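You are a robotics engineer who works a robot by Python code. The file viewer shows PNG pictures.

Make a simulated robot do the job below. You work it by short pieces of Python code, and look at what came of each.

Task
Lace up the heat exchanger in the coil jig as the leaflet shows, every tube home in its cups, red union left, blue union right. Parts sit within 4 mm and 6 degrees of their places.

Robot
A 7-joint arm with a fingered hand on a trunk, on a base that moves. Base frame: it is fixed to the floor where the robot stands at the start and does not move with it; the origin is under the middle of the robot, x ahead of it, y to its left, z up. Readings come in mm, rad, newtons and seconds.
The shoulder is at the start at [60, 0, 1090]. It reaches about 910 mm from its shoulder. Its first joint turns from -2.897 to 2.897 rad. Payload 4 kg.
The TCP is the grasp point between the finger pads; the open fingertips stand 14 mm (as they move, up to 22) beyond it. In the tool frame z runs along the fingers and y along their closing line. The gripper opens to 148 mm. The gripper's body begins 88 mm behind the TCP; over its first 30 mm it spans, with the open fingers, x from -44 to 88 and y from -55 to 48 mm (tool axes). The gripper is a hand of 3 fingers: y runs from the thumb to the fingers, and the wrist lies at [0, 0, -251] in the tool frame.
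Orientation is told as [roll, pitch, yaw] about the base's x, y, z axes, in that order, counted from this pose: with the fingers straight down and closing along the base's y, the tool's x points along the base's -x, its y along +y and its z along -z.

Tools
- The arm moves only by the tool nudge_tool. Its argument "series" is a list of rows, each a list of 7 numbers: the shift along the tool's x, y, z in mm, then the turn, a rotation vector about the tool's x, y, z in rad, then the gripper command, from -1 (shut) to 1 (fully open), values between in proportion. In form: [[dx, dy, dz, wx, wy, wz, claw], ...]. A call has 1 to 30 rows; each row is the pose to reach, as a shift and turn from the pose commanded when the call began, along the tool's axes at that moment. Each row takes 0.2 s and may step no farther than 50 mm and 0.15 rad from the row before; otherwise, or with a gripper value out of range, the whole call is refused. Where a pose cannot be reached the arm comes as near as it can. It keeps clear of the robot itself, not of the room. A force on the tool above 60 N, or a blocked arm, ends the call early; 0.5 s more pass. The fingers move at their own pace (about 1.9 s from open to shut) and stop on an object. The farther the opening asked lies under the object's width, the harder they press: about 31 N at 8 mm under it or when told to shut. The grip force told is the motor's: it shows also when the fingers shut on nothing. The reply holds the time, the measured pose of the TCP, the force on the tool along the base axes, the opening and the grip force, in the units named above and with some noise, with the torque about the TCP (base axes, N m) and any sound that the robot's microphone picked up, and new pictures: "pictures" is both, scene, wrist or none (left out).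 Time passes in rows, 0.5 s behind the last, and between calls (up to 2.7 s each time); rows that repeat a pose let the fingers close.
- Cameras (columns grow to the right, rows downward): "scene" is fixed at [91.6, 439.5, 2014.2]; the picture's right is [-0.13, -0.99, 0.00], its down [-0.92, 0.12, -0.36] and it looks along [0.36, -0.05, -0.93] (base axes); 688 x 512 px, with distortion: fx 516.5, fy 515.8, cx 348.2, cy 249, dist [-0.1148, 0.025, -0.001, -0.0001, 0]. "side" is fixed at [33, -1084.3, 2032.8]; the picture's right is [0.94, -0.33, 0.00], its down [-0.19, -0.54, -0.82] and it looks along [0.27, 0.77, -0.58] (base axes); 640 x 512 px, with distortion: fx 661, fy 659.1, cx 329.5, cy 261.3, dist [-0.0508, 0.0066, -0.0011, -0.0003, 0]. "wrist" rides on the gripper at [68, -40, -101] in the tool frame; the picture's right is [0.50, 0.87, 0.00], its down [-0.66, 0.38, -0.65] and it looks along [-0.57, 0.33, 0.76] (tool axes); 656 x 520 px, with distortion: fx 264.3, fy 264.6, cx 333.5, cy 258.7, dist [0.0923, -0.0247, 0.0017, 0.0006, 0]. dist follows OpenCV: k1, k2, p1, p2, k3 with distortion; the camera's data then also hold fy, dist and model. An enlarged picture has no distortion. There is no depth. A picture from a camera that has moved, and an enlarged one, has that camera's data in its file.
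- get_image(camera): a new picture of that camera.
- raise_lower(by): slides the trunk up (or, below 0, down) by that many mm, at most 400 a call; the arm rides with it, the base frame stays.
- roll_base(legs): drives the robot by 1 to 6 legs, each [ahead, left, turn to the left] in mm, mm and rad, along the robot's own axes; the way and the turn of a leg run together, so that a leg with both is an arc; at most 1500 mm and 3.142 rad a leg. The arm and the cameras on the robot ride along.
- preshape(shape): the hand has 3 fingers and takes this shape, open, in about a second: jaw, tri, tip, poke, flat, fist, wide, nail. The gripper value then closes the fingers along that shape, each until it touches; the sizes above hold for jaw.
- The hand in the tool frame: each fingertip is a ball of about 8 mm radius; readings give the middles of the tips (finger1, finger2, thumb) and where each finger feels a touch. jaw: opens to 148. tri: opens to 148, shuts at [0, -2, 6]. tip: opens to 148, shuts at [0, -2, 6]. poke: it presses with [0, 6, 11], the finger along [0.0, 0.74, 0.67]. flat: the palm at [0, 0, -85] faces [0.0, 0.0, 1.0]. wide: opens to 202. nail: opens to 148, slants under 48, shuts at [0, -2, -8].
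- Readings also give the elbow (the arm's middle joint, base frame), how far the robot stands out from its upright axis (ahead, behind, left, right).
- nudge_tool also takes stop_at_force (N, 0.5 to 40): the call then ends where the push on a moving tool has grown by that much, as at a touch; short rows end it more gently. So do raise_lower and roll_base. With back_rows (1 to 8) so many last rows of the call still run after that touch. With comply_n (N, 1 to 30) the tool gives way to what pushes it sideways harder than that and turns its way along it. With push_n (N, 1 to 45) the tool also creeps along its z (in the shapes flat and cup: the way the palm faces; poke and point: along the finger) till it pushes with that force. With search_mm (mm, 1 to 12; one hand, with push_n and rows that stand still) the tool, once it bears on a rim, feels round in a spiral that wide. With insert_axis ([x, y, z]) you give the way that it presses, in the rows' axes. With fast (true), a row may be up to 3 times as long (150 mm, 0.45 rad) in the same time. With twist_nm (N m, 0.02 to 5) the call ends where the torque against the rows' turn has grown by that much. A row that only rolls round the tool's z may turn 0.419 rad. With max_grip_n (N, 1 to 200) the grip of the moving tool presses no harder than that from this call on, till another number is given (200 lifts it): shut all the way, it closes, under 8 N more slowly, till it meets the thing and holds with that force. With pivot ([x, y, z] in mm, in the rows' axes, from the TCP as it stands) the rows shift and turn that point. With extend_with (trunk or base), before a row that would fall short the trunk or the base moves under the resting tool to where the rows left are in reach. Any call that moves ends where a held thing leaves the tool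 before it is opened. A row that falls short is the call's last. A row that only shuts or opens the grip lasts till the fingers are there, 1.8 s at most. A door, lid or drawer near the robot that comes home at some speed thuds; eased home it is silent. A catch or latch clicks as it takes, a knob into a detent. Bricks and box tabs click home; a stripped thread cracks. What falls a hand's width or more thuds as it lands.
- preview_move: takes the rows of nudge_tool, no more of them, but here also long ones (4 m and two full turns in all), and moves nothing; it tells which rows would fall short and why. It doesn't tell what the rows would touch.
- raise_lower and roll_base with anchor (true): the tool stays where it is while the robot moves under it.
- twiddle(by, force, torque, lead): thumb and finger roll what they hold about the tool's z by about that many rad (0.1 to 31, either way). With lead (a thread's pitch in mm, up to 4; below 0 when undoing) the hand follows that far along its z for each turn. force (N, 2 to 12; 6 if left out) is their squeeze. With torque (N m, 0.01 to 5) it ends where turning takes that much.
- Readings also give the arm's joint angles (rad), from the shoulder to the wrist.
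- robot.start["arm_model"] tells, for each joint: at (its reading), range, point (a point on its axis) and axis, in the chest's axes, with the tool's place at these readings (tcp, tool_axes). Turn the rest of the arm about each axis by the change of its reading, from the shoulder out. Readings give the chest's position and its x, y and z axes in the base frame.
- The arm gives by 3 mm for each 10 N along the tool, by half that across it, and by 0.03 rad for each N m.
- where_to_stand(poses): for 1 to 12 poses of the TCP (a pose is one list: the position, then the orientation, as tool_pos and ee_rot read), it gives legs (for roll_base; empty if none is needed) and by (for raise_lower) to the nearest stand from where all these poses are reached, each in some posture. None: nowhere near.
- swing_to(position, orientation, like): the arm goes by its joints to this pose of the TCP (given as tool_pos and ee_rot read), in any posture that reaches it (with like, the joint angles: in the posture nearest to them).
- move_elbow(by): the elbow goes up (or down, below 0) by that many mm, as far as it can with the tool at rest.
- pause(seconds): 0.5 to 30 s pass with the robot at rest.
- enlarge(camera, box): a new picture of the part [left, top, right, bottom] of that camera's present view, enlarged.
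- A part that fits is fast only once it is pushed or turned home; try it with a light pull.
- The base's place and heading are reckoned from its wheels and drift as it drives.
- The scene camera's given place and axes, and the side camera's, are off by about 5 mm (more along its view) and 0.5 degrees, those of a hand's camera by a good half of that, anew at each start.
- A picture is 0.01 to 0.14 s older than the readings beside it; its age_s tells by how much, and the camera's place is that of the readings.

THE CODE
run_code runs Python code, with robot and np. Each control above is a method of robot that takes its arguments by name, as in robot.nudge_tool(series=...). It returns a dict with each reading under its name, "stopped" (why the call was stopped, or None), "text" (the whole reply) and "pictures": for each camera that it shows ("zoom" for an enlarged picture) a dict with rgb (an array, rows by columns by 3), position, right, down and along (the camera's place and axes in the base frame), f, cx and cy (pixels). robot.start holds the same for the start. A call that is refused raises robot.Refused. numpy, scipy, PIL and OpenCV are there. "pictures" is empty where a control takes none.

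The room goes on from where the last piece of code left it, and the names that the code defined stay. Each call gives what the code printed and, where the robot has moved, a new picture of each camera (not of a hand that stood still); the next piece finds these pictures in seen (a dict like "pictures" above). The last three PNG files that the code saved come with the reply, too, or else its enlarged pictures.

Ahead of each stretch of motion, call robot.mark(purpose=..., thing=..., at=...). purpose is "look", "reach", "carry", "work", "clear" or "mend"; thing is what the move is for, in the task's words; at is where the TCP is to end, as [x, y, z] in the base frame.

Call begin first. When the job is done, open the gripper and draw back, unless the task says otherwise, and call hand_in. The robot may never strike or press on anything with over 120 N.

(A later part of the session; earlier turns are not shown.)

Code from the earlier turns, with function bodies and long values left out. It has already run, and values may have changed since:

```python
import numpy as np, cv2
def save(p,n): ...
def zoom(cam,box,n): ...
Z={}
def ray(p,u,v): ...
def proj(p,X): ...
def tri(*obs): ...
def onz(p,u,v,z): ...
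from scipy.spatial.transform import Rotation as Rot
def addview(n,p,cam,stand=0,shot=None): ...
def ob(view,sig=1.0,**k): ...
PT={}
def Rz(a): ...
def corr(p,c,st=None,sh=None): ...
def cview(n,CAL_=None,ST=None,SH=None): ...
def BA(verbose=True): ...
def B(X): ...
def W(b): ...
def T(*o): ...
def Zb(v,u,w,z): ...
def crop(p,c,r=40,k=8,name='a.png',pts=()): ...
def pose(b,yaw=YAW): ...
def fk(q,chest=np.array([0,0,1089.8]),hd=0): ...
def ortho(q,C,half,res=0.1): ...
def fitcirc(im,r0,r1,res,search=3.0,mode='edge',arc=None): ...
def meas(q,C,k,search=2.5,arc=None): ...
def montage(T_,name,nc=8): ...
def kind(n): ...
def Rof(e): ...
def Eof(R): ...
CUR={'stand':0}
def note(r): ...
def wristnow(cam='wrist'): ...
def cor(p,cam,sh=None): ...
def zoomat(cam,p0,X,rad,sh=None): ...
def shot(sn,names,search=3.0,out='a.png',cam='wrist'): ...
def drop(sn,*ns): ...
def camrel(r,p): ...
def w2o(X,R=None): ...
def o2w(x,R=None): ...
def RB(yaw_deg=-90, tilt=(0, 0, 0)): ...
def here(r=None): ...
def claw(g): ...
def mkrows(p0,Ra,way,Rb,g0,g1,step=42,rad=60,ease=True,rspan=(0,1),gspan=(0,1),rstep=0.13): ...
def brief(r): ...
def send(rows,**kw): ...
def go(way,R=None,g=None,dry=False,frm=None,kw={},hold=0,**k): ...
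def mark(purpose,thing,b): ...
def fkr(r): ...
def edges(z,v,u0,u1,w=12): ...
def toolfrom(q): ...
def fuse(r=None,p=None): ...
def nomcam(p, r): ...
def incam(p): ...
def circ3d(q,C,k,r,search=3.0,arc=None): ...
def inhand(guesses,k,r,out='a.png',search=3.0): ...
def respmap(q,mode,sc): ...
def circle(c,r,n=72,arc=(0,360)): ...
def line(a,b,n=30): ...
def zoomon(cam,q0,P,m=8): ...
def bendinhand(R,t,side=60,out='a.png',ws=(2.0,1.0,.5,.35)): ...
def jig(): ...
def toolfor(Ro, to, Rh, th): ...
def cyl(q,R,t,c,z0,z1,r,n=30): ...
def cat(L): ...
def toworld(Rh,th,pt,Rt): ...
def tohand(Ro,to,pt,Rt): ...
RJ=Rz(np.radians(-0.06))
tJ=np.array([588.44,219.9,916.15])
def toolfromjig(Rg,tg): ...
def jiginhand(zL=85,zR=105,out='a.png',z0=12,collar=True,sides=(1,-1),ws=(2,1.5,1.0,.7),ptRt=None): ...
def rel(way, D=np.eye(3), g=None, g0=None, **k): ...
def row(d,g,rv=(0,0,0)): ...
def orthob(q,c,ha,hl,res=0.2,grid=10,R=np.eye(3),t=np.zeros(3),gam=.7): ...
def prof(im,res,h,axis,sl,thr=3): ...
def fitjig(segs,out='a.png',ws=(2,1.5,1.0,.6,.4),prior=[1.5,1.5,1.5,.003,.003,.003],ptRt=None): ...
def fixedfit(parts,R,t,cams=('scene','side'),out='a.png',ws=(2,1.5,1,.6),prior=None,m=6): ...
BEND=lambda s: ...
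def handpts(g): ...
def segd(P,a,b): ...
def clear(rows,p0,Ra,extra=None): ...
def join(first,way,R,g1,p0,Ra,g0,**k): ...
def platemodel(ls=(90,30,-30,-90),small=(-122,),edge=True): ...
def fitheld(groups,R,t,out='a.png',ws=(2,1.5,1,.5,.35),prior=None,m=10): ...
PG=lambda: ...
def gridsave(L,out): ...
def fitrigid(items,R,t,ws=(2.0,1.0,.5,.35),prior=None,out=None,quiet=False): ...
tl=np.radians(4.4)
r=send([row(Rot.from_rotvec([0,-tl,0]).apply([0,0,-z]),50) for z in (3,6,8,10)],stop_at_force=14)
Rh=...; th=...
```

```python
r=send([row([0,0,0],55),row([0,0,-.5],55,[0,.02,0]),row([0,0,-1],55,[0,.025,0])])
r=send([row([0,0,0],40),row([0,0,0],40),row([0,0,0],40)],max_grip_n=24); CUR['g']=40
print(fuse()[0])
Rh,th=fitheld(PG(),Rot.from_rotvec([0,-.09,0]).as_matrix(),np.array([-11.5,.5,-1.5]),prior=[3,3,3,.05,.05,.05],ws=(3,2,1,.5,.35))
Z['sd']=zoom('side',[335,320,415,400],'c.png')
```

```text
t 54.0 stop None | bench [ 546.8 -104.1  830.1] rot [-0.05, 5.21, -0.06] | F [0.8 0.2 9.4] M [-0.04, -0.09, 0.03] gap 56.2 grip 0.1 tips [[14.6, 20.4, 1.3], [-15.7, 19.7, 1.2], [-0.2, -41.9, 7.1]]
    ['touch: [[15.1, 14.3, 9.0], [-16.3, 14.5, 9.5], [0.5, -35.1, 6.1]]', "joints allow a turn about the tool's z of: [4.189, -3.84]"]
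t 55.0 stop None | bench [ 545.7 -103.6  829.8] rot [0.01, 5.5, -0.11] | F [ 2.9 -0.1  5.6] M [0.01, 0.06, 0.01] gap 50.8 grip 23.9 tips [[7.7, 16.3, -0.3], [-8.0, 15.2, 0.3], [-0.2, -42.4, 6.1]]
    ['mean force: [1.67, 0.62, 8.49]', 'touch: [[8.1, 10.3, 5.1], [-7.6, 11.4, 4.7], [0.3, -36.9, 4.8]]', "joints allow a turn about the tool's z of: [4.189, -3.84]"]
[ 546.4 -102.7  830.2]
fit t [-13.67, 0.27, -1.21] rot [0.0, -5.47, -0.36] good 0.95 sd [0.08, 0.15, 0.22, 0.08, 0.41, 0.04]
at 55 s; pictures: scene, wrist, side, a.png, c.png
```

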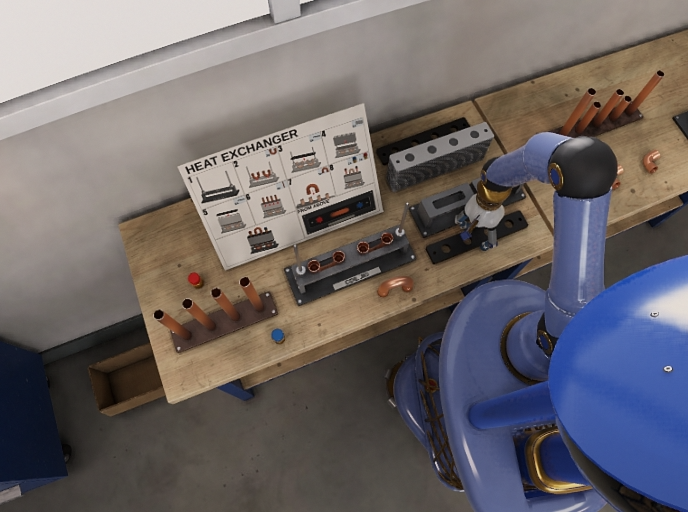

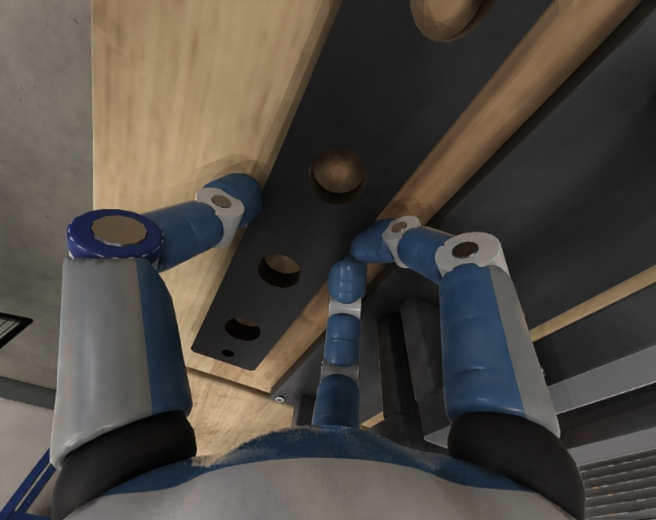

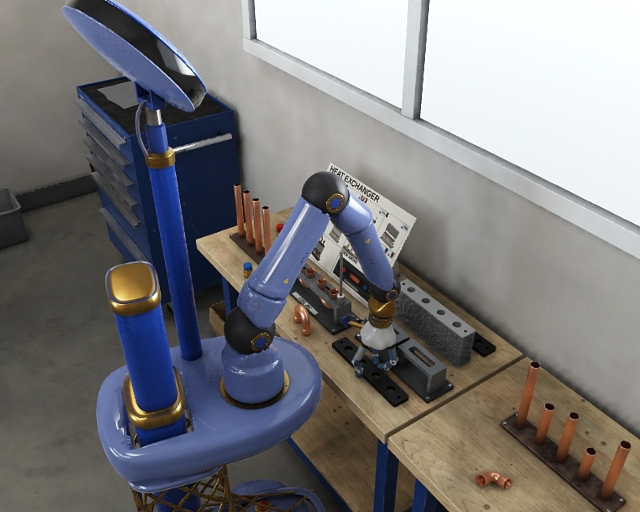

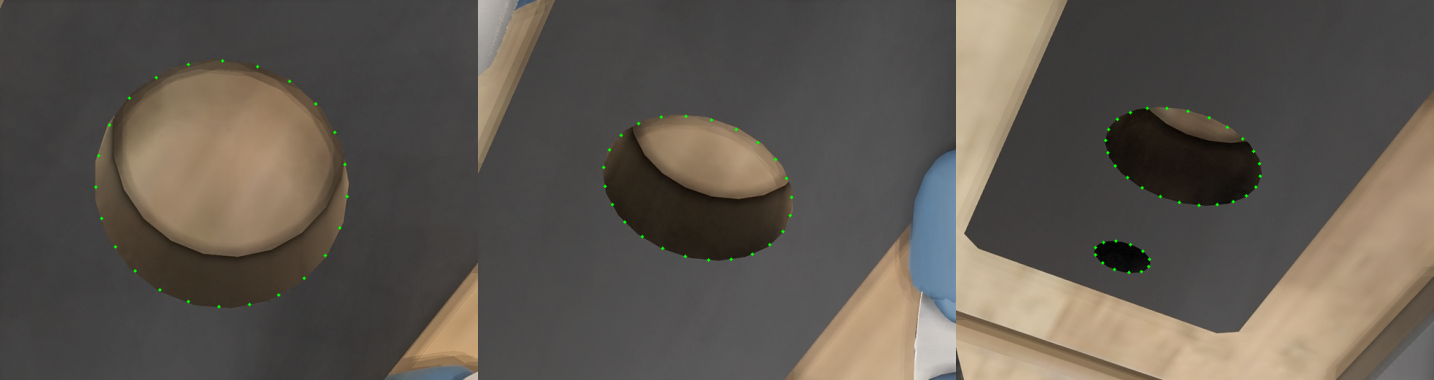

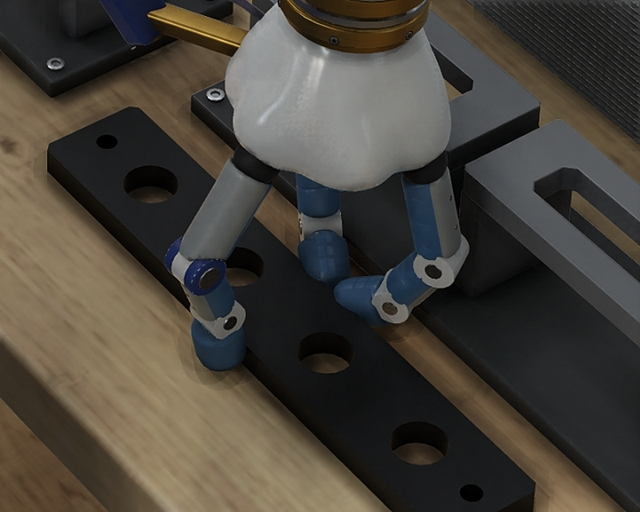

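```python
mark('carry','plate',[602,220,932])
up=Rot.from_rotvec([0,-np.radians(5.5),0]).apply([0,0,1])
r=send([row(up*z,40) for z in (3,7,15,28,42)])
Rh,th=fitheld(PG(),Rh,th,prior=[3,3,3,.05,.05,.05],ws=(3,2,1,.5,.35))
Z['sd']=zoom('side',[325,300,425,400],'c.png')
```

```text
t 56.5 stop None | bench [ 545.7 -102.6  870.5] rot [0.01, 5.5, -0.11] | F [-0.5 -0.2 -2. ] M [-0.02, -0.0, -0.01] gap 50.7 grip 23.9 tips [[8.2, 14.8, 0.0], [-8.6, 15.1, 0.5], [-0.6, -42.6, 5.9]]
    ['touch: [[7.0, 10.6, 5.9], [-8.2, 9.6, 5.6], [0.5, -38.2, 6.1]]', "joints allow a turn about the tool's z of: [4.189, -3.84]"]
fit t [-15.02, 0.11, -1.78] rot [0.52, -5.73, -0.74] good 0.99 sd [0.06, 0.11, 0.19, 0.08, 0.4, 0.04]
at 56 s; pictures: scene, wrist, side, a.png, c.png
```

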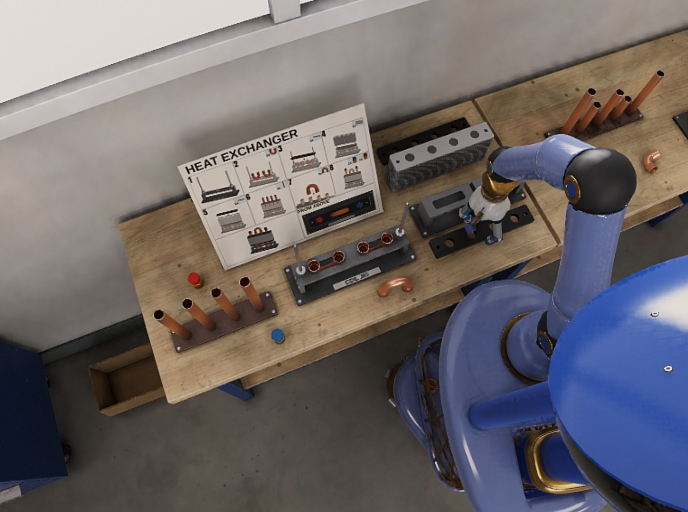

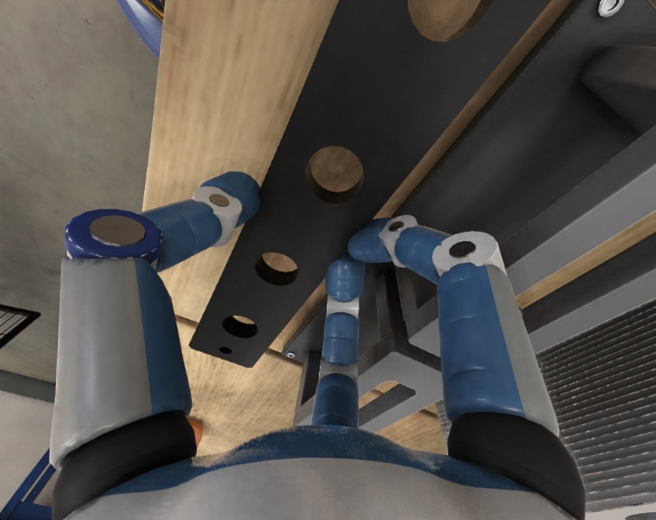

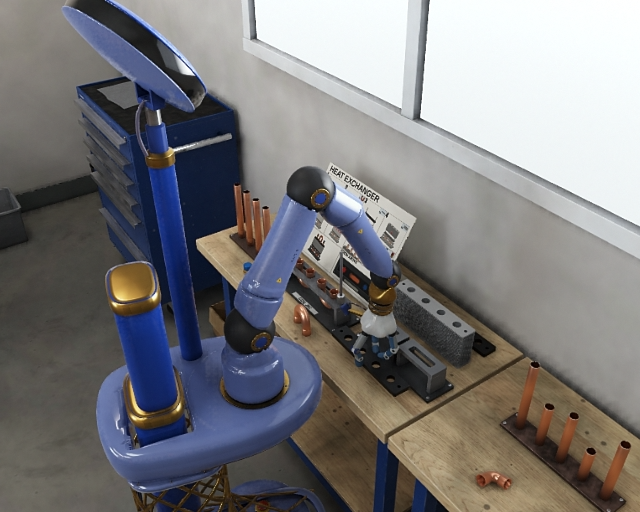

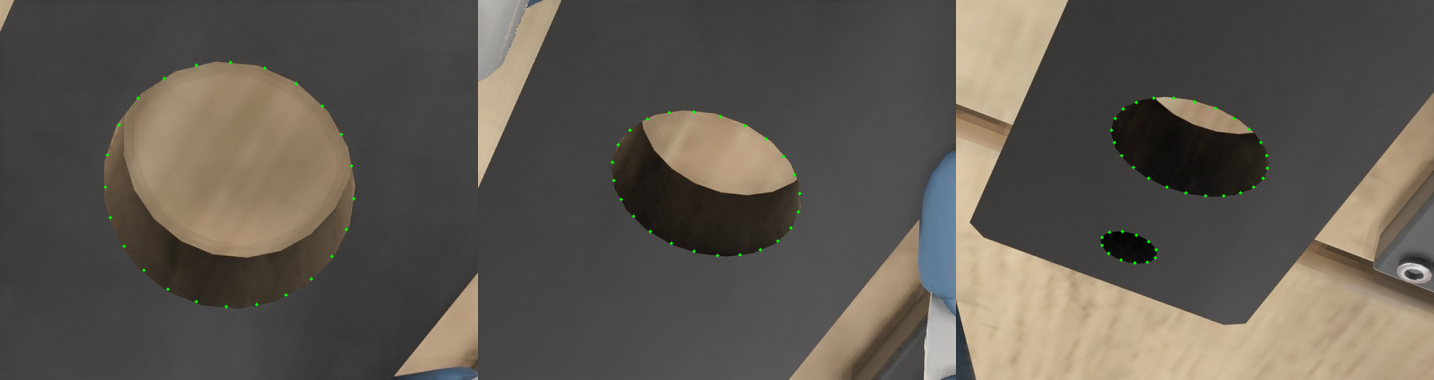

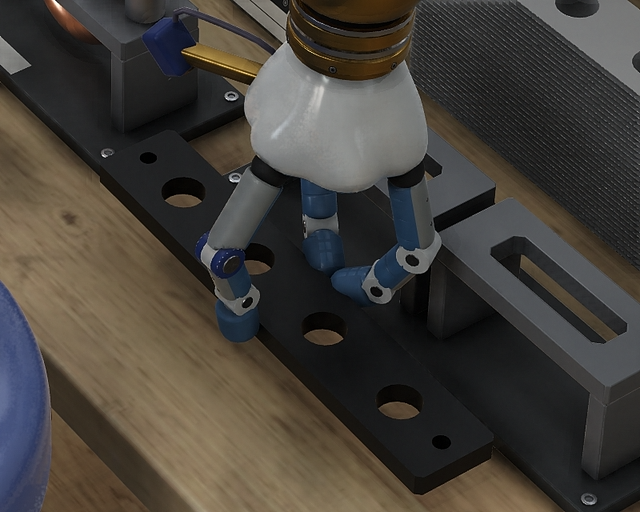

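```python
p0,Ra=fuse(); pt,Rt=toolfor(RJ,tJ+[0,0,172],Rh,th); print(pt)
way=[[548,-95,1125],[pt[0],pt[1],1125],pt]
CUR['gh']=50
ex=np.array([list(RB().T@(th+Rh@[a,l,-6]))+[8] for a in (-18,0,18) for l in np.linspace(-130,130,27)])
rows=mkrows(p0,Ra,way,Rt,40,40,rad=[110,30],step=36); print(len(rows),clear(rows,p0,Ra,ex))
r=send(rows)
Rh,th=fitheld(PG(),Rh,th,prior=[3,3,3,.05,.05,.05],ws=(3,2,1,.5,.35))
pt,Rt=fuse(); Ro,to=toworld(Rh,th,pt,Rt)
def holes(Ro,to,dz=-12): return [np.round(RJ.T@(to+Ro@[0,s*122,dz]-tJ)-[0,s*122,0],2).tolist() for s in (1,-1)]
print('fused',holes(Ro,to),np.degrees(Rot.from_matrix(Ro).as_rotvec()))
R_,t_=fixedfit(platemodel(small=(122,-122)),Ro,to,out='b.png',prior=[3,3,3,.01,.003,.01]); print(holes(R_,t_))
```

```text
[ 603.6  220.  1088.4]
18 {'rodL': 7.3, 'rodR': 7.3, 'topbend': 51.9, 'leaf': 147.1}
t 60.6 stop None | bench [ 603.   221.1 1086.4] rot [-0.79, 6.01, 0.88] | F [-0.3  0.1 -2.9] M [0.0, -0.03, -0.04] gap 51.3 grip 24.0 tips [[7.9, 12.9, 1.1], [-8.9, 13.3, 0.0], [-0.4, -44.1, 5.4]]
    ['touch: [[8.4, 8.6, 5.8], [-9.5, 8.7, 6.4], [-0.1, -39.3, 5.6]]', "joints allow a turn about the tool's z of: [2.618, -4.363]"]
fit t [-16.63, 0.04, -2.05] rot [0.62, -4.39, -0.72] good 0.98 sd [0.06, 0.11, 0.2, 0.08, 0.41, 0.04]
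fused [[-3.46, 1.27, 157.65], [-2.3, 1.27, 157.92]] [-0.1  1.7  0.2]
fit t [587.34, 220.54, 1085.42] rot [-0.18, 1.63, 0.16] good 0.65 sd [0.06, 0.05, 0.08, 0.05, 0.16, 0.04]
[[-1.92, 0.6, 156.9], [-0.96, 0.6, 157.65]]
at 61 s; pictures: scene, wrist, side, a.png, b.png
```

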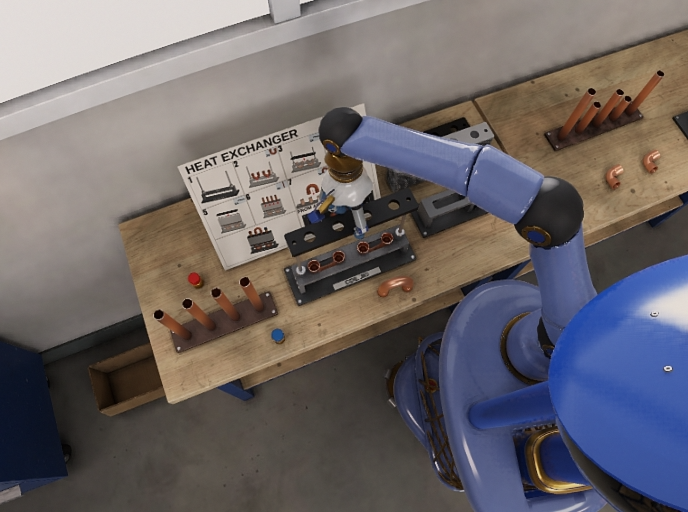

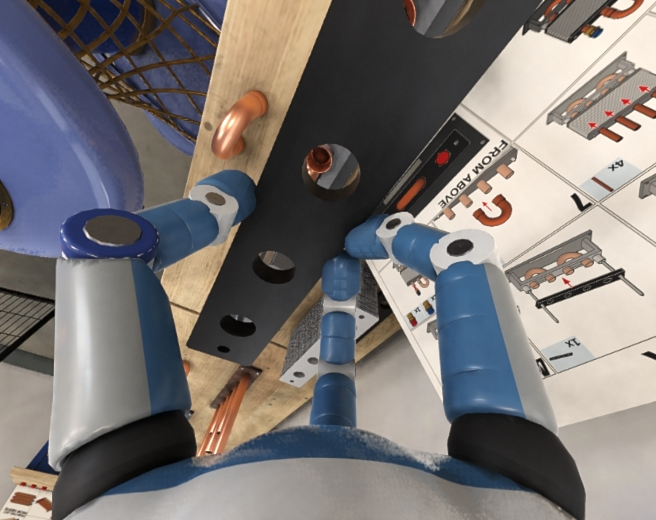

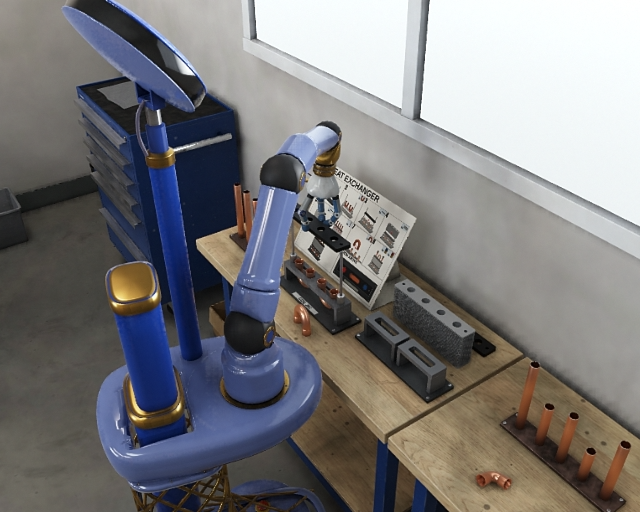

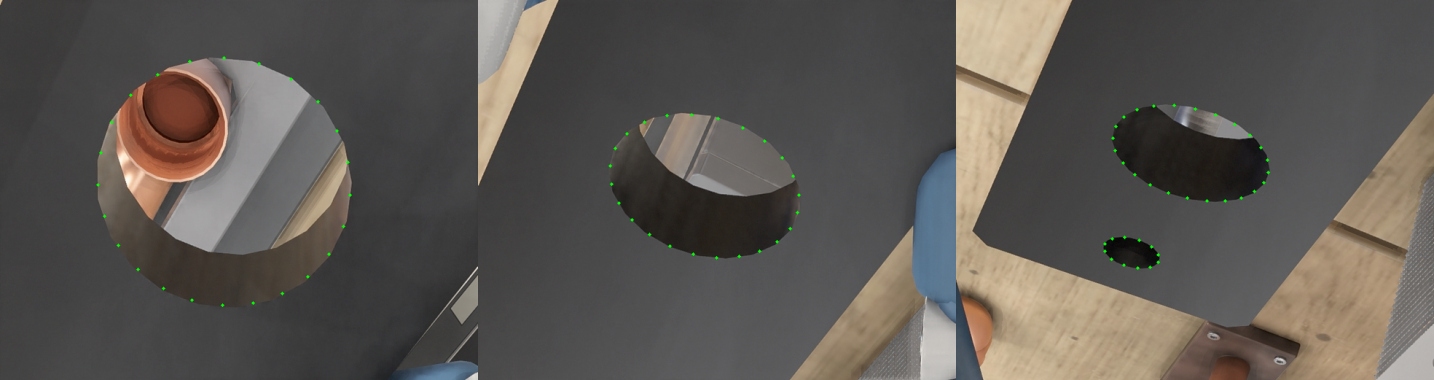

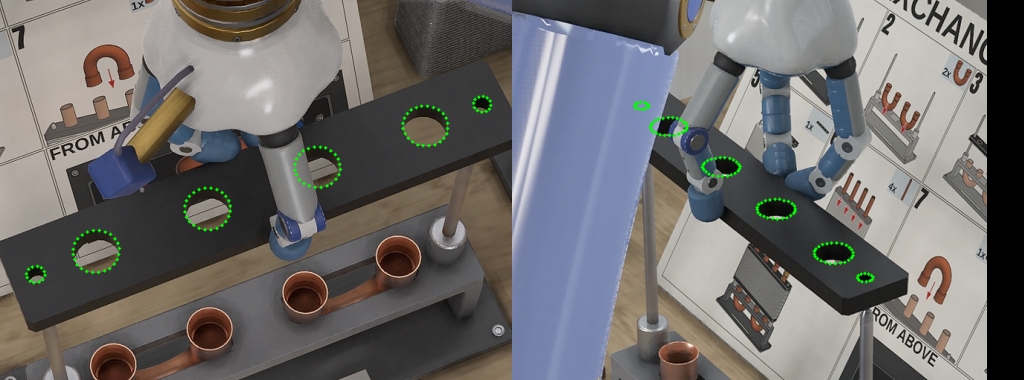

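```python
def rodsfixed(z0=15,z1=128,out='a.png',use=(('scene',1),('scene',-1),('side',1),('side',-1)),collar=True):
    items=[]
    for cam,sd in use:
        q0=cor(wristnow(cam),cam); L=cyl(q0,RJ,tJ,[0,122*sd],z0,z1,4.0)+(cyl(q0,RJ,tJ,[0,122*sd],-20,-3,11,12) if collar else [])
        q=cor(zoomon(cam,q0,np.vstack([l[0] for l in L])@RJ.T+tJ,4),cam); items+=[(q,l[0],l[1],'edge') for l in L]
    return fitrigid(items,RJ,tJ,ws=(1.5,1,.7),out=out,prior=[2,2,.3,.01,.01,.01])
RF,tF=rodsfixed(z1=100); print([np.round(RJ.T@(tF+RF@[0,s*122,146]-tJ)-[0,s*122,0],2).tolist() for s in (1,-1)])
zoom('side',[325,225,365,275],'b.png')
```

```text
fit t [588.72, 219.8, 916.15] rot [-0.02, -0.0, -0.05] good 0.58 sd [0.06, 0.04, 0.3, 0.05, 0.07, 0.02]
[[0.26, -0.04, 145.96], [0.29, -0.04, 146.04]]
at 61 s; pictures: a.png, b.png
```

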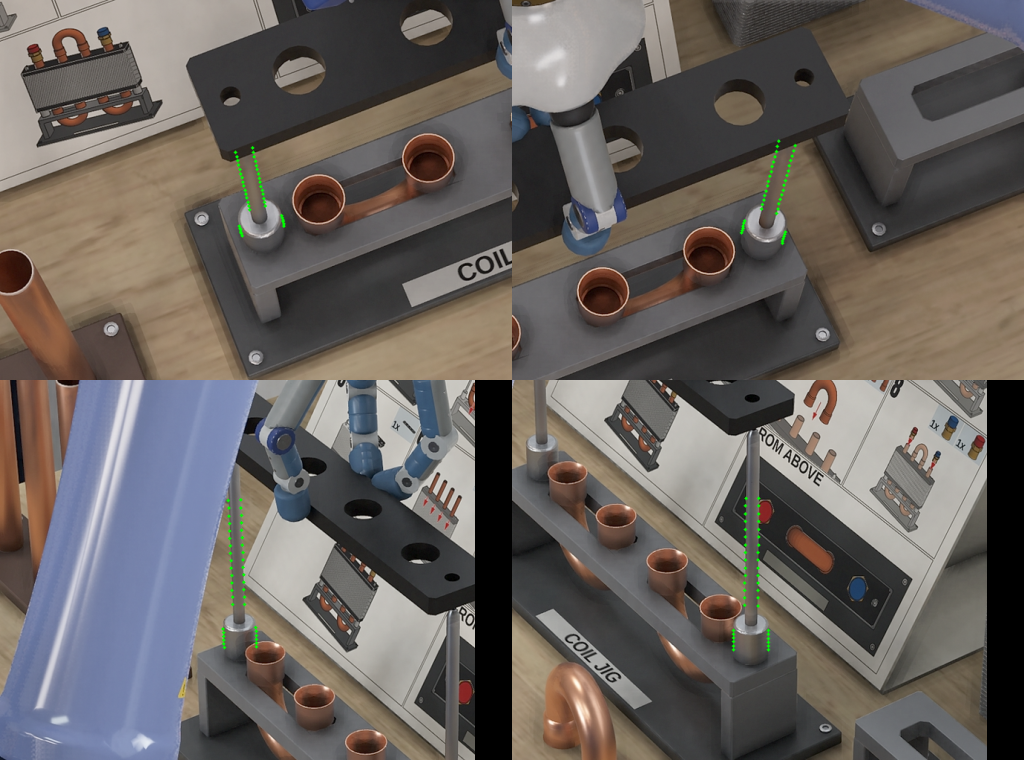

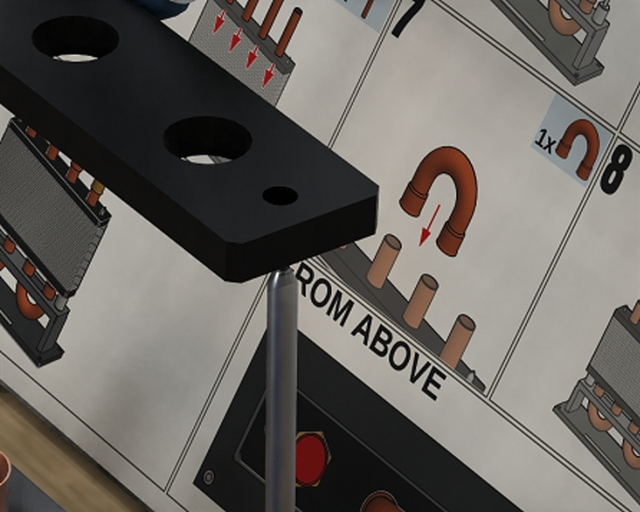

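```python
RJ=Rz(np.radians(-0.05)); tJ=np.array([588.65,219.85,916.15])
def moveobj(Rc,tc,Rh,th,way,Ro,g=None,kw={},**k):
    """held thing now at (Rc,tc) in the bench frame; way = list of its positions; Ro its end orientation"""
    p0,Ra=toolfor(Rc,tc,Rh,th); ws=[toolfor(Ro,w,Rh,th) for w in way]
    return go([w[0] for w in ws],ws[-1][1],g,frm=(p0,Ra),kw=kw,**k)
def plate_meas(Rh,th,Rg=None,out='b.png',cams=('scene','side'),zb=-12,model=None):
    Rh,th=fitheld(PG(),Rh,th,prior=[3,3,3,.05,.05,.05],ws=(3,2,1,.5,.35),out=None)
    pt,Rt=fuse(); Ro,to=toworld(Rh,th,pt,Rt); print('fused',holes(Ro,to,zb),np.round(np.degrees(Rot.from_matrix(Ro).as_rotvec()),2))
    R_,t_=fixedfit(model or platemodel(small=(122,-122)),Ro,to,out=out,prior=[3,3,3,.01,.003,.01],cams=cams); print('fixed',holes(R_,t_,zb))
    return Rh,th,R_,t_,Ro,to
r=moveobj(R_,t_,Rh,th,[tJ+[.4,0,161.5]],RJ,step=5)
Rh,th,R_,t_,Ro,to=plate_meas(Rh,th)
```

```text
t 61.3 stop None | bench [ 606.   219.8 1078.9] rot [-0.7, 4.58, 0.37] | F [-0.2 -0.8 -1.6] M [0.02, -0.06, 0.0] gap 51.3 grip 24.5 tips [[7.9, 12.9, 1.1], [-8.9, 13.3, 0.0], [-0.4, -44.1, 5.4]]
    ['touch: [[7.7, 8.5, 6.3], [-8.8, 8.3, 5.9], [0.2, -40.0, 6.0]]', "joints allow a turn about the tool's z of: [2.618, -4.363]"]
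fit t [-16.66, 0.06, -2.0] rot [0.64, -4.38, -0.71] good 0.98 sd [0.06, 0.11, 0.19, 0.08, 0.39, 0.04]
fused [[0.04, -0.24, 150.35], [-1.19, -0.23, 150.78]] [-0.1  0.2 -0.3]
fit t [589.31, 219.87, 1077.31] rot [-0.22, 0.16, -0.41] good 0.71 sd [0.06, 0.05, 0.08, 0.05, 0.16, 0.04]
fixed [[1.39, -0.03, 148.69], [-0.13, -0.03, 149.63]]
at 61 s; pictures: scene, wrist, side, b.png
```

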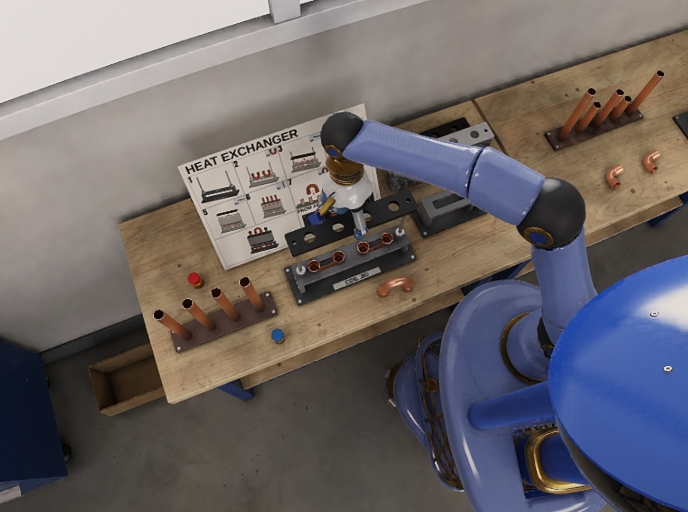

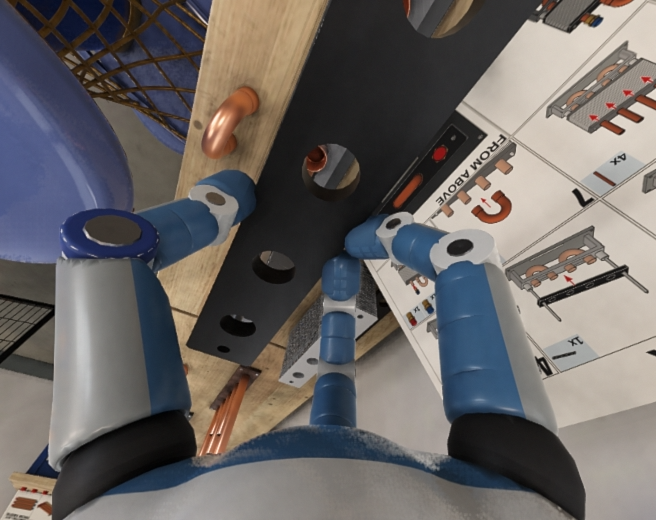

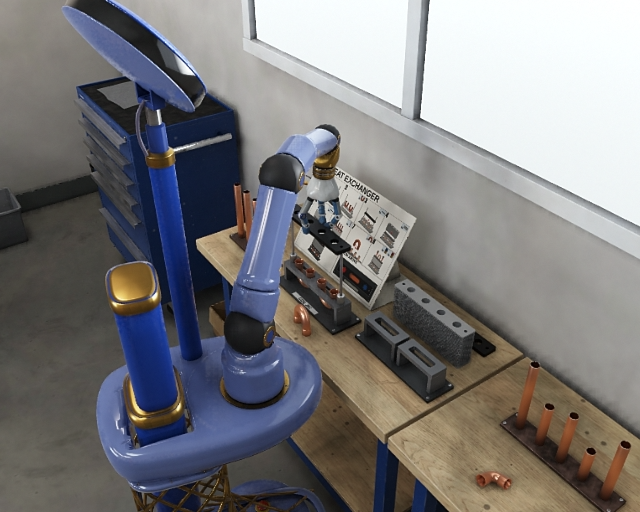

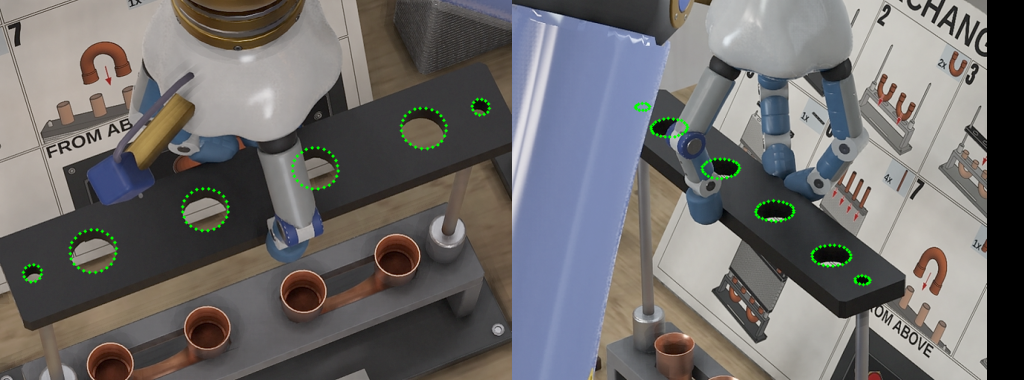

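```python
def relb(d,g,rv=(0,0,0),Ra=None):   # row from a bench-frame shift and turn, for the hand as it is tilted now
    Ra=here()[1] if Ra is None else Ra
    return [float(v) for v in list(Ra.T@np.array(d,float))+list(Ra.T@np.array(rv,float))]+[claw(g)]
Ra=fuse()[1]
r=send([relb([-.4,0,-z],40,[.002,0,.0045],Ra) for z in (1.5,5,9,14,19,24)],stop_at_force=4)
Rh,th,R_,t_,Ro,to=plate_meas(Rh,th)
```

```text
t 62.9 stop None | bench [ 604.7  220.7 1055.3] rot [-0.32, 4.29, 0.85] | F [-0.5 -1.  -2.4] M [-0.02, -0.05, 0.0] gap 51.3 grip 24.4 tips [[7.9, 12.9, 1.1], [-8.9, 13.3, 0.0], [-0.4, -44.1, 5.4]]
    ['touch: [[8.9, 7.6, 6.2], [-8.9, 7.1, 6.3], [-0.6, -40.0, 6.4]]', "joints allow a turn about the tool's z of: [2.618, -4.363]"]
fit t [-16.7, 0.07, -1.99] rot [0.65, -4.45, -0.72] good 0.91 sd [0.06, 0.11, 0.21, 0.09, 0.43, 0.04]
fused [[-0.87, 0.45, 126.42], [-0.12, 0.45, 125.01]] [ 0.3 -0.1  0.1]
fit t [588.17, 219.52, 1053.14] rot [0.32, -0.18, 0.19] good 0.53 sd [0.07, 0.06, 0.09, 0.06, 0.16, 0.05]
fixed [[-0.96, -0.27, 125.67], [0.07, -0.26, 124.31]]
at 63 s; pictures: scene, wrist, side, b.png
```

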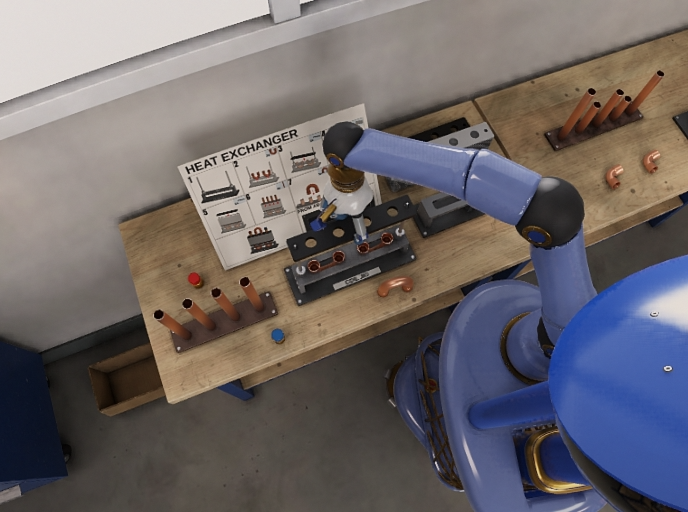

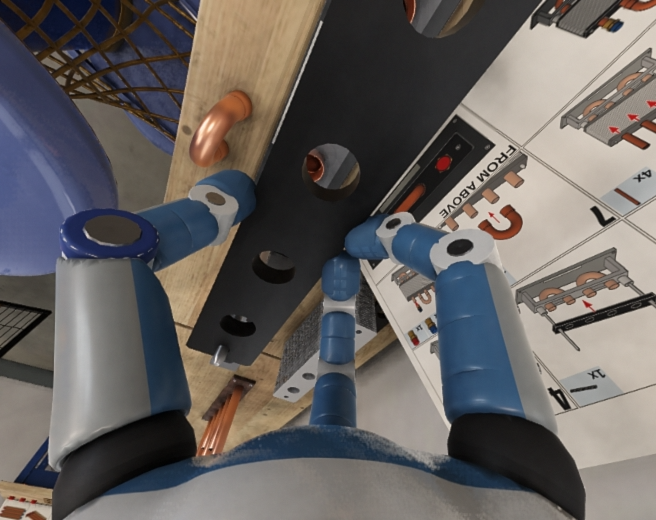

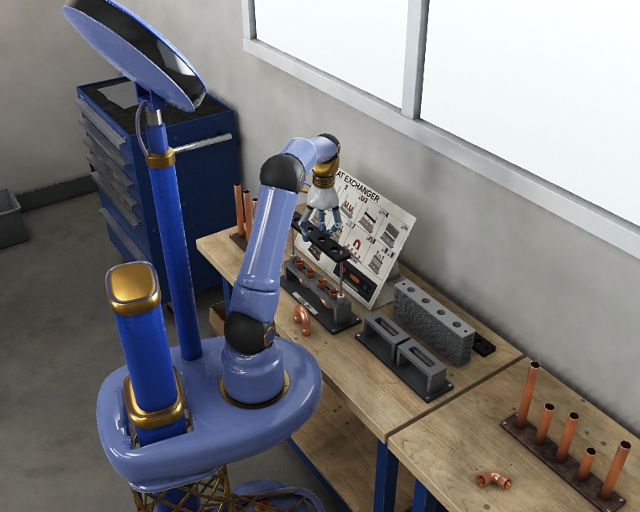

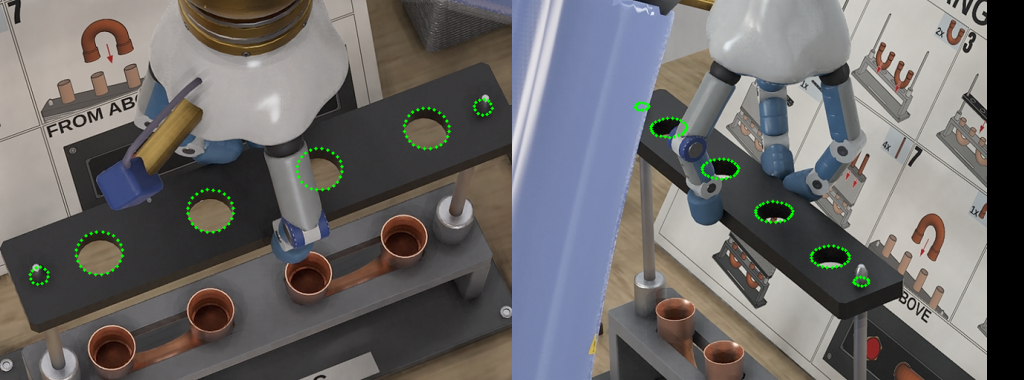

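```python
Ra=fuse()[1]
r=send([relb([.5,0,-z],40,[-.003,0,-.002],Ra) for z in np.linspace(5,60,12)],stop_at_force=6)
Rh,th,R_,t_,Ro,to=plate_meas(Rh,th)
```

```text
t 65.8 stop None | bench [604.7 220.6 995.2] rot [-0.32, 4.29, 0.96] | F [ 0.2 -0.3 -1.1] M [-0.03, -0.03, -0.01] gap 51.8 grip 23.9 tips [[7.9, 12.9, 1.1], [-10.2, 12.1, 1.0], [0.0, -45.1, 5.9]]
    ['touch: [[8.1, 8.0, 5.0], [-8.9, 6.9, 5.5], [0.4, -41.3, 5.5]]', "joints allow a turn about the tool's z of: [3.142, -4.363]"]
fit t [-17.13, -0.05, -2.16] rot [0.36, -3.46, -0.88] good 0.9 sd [0.06, 0.11, 0.21, 0.09, 0.44, 0.04]
fused [[-0.21, 0.87, 65.5], [0.18, 0.87, 65.16]] [0.1 0.8 0. ]
fit t [588.95, 220.49, 992.79] rot [-0.01, 0.77, -0.05] good 0.58 sd [0.07, 0.07, 0.09, 0.06, 0.16, 0.05]
fixed [[0.13, 0.64, 64.62], [0.15, 0.64, 64.66]]
at 66 s; pictures: scene, wrist, side, b.png
```

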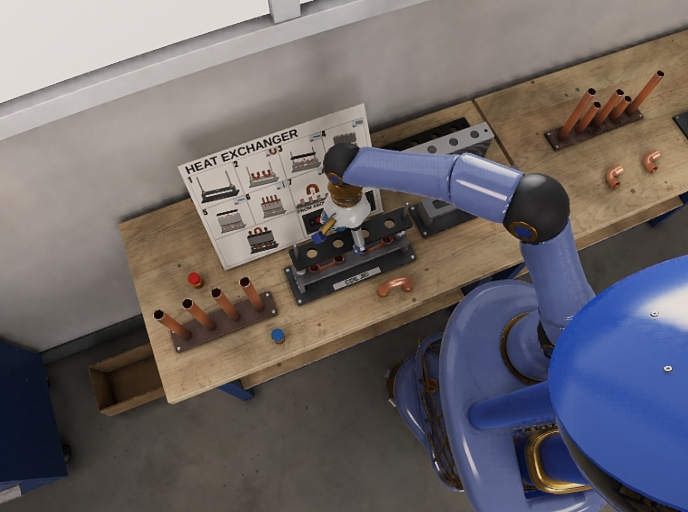

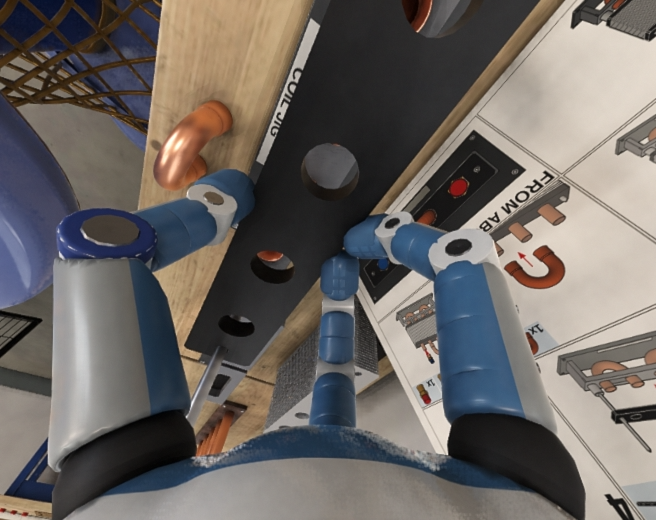

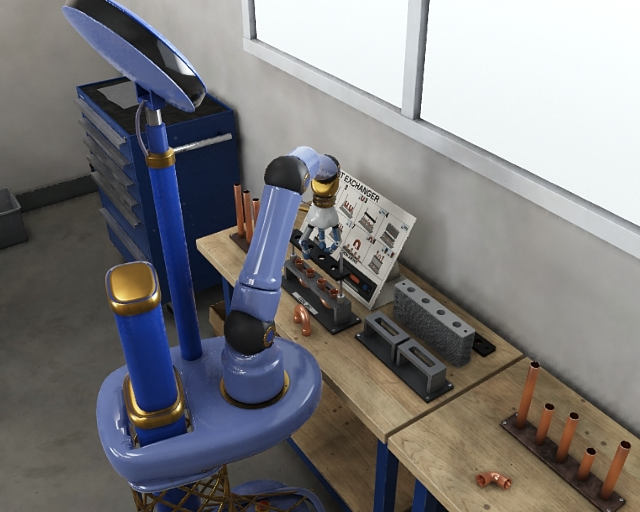

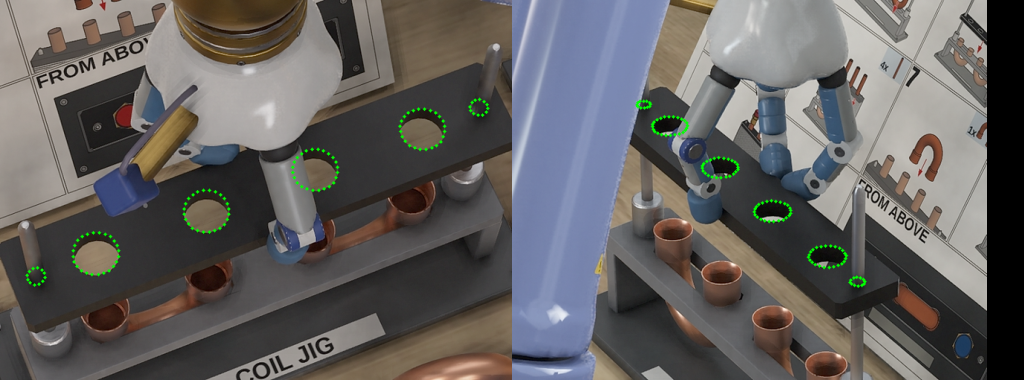

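```python
Ra=fuse()[1]
r=send([relb([0,-.6,-z],40,[0,-.008,0],Ra) for z in list(np.linspace(5,60,12))+[64,67]],stop_at_force=6)
Rh,th,R_,t_,Ro,to=plate_meas(Rh,th)
```

```text
t 69.4 stop stopped in row 14: the force on the tool changed by as much as was asked; the commanded pose now lies on the row's line, as far along as the tool got | bench [606.  220.4 932.1] rot [-0.49, 3.83, 0.96] | F [ 0.2  0.  -2.8] M [-0.04, -0.04, -0.04] gap 51.9 grip 23.9 tips [[9.0, 11.7, 1.1], [-10.2, 12.1, 1.0], [0.0, -45.1, 5.9]]
    ['touch: [[7.7, 6.9, 5.8], [-9.6, 6.9, 6.4], [-0.6, -40.4, 6.0]]', "joints allow a turn about the tool's z of: [3.142, -4.363]", "stopped in row 14: the force on the tool changed by as much as was asked; the commanded pose now lies on the row's line, as far along as the tool got"]
fit t [-17.36, -0.02, -2.06] rot [0.63, -3.34, -0.84] good 0.91 sd [0.06, 0.11, 0.21, 0.09, 0.41, 0.04]
fused [[-0.79, 0.68, 3.33], [-0.35, 0.68, 2.62]] [0.2 0.5 0.1]
fit t [588.02, 219.91, 929.94] rot [-0.01, 0.47, -0.01] good 0.65 sd [0.06, 0.06, 0.09, 0.06, 0.16, 0.04]
fixed [[-0.8, 0.06, 1.77], [-0.65, 0.06, 1.81]]
at 69 s; pictures: scene, wrist, side, b.png
```

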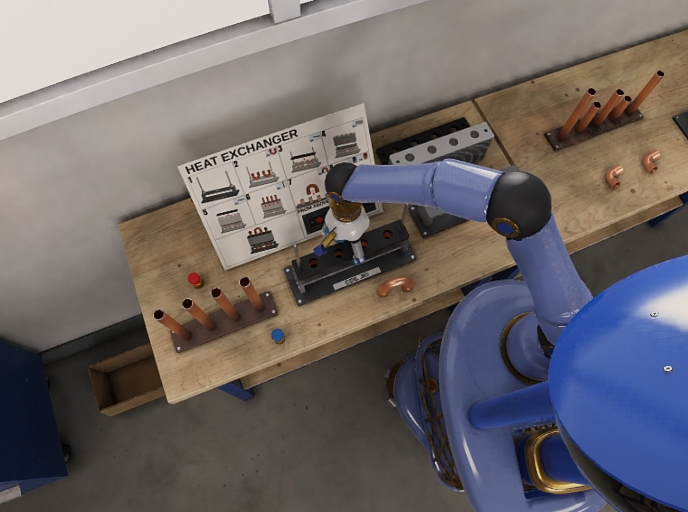

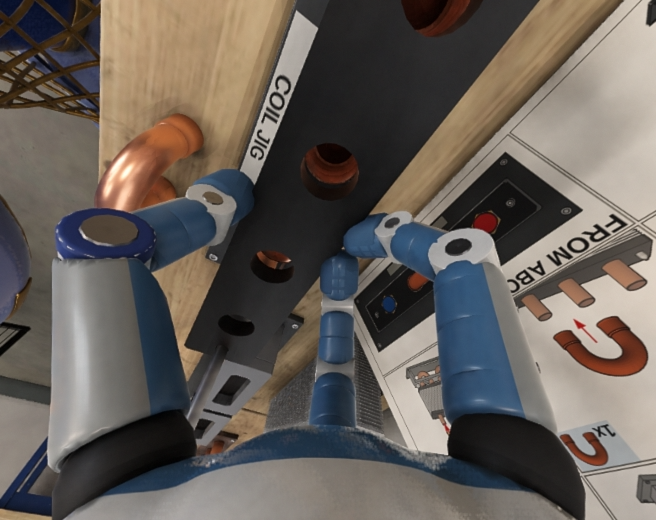

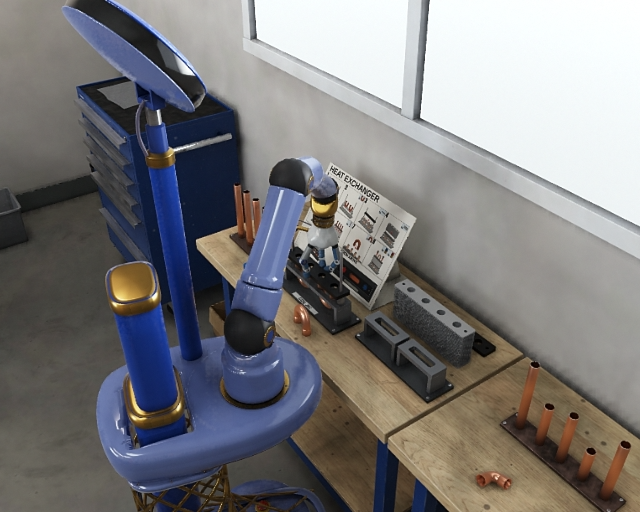

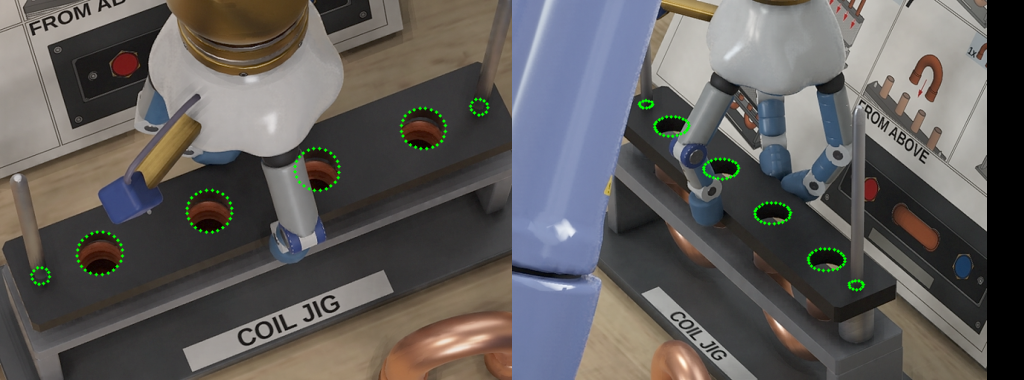

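```python
fL,fR=B(PT['fsL']),B(PT['fsR']); FC=(fL+fR)/2; yf=np.arctan2(-(fL-fR)[0],(fL-fR)[1]); print(FC,np.degrees(yf))
p0,Ra=fuse()
first=[relb([0,0,-1.3],40,Ra=Ra),relb([0,0,-1.3],88,Ra=Ra),relb([-1,0,-1],88,Ra=Ra),relb([-2,0,0],88,Ra=Ra)]
way=[p0+[-3,0,175],[FC[0]+12,FC[1],1105],[FC[0]+12,FC[1],FC[2]+38]]
rows=join(first,way,RB(-90+np.degrees(yf)),88,p0,Ra,88,rad=[45,110]); rows=[[float(v) for v in r_] for r_ in rows]
CUR['g']=88; print(len(rows),clear(rows,p0,Ra))
mark('clear','plate',way[0])
r=send(rows[:len(first)])
mark('reach','fin pack',[FC[0]+12,FC[1],FC[2]-18])
p0,Ra=fuse()
r=go(way,RB(-90+np.degrees(yf)),88,frm=(p0,Ra),rad=[45,110])
R_,t_=fixedfit(platemodel(small=()),RJ,tJ+[0,0,12],out='b.png',prior=[3,3,3,.01,.003,.01]); print('plate 1',holes(R_,t_))
pt,Rt=fuse(); Rg,tg=tohand(Rz(yf),FC,pt,Rt); print(tg)
Rh,th=fitheld(PG(),Rg,tg,prior=[3,3,3,.003,.003,.01])
```

```text
[753.7 -93.9 927.6] -0.03103057818277305
21 {'rodL': 26.4, 'rodR': 30.9, 'topbend': 63.7, 'leaf': 83.0}
t 71.5 stop None | bench [603. 220. 930.] rot [-0.49, 3.83, 0.96] | F [ 0.6  0.8 -0.3] M [0.0, 0.0, -0.01] gap 88.6 grip 0.2 tips [[45.2, 25.6, 4.7], [-45.9, 26.3, 6.1], [-0.3, -53.1, 6.8]]
    ["joints allow a turn about the tool's z of: [3.142, -4.363]"]
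t 75.2 stop None | bench [763.  -95.7 966.2] rot [0.12, 0.29, -0.34] | F [0.4 0.7 0.4] M [0.0, 0.05, 0.01] gap 88.6 grip 0.0 tips [[45.2, 25.6, 4.7], [-45.9, 26.3, 6.1], [-0.3, -53.1, 6.8]]
    ["joints allow a turn about the tool's z of: [3.665, -3.491]"]
fit t [587.92, 219.72, 929.73] rot [-0.09, -0.02, -0.06] good 0.67 sd [0.08, 0.07, 0.13, 0.11, 0.17, 0.06]
plate 1 [[-0.7, -0.15, 1.4], [-0.76, -0.15, 1.77]]
[ -9.7   1.  -39.5]
fit t [-10.81, 1.74, -38.07] rot [-0.11, -0.17, 0.32] good 0.95 sd [0.06, 0.1, 0.23, 0.09, 0.16, 0.04]
at 75 s; pictures: scene, wrist, side, b.png, a.png
```

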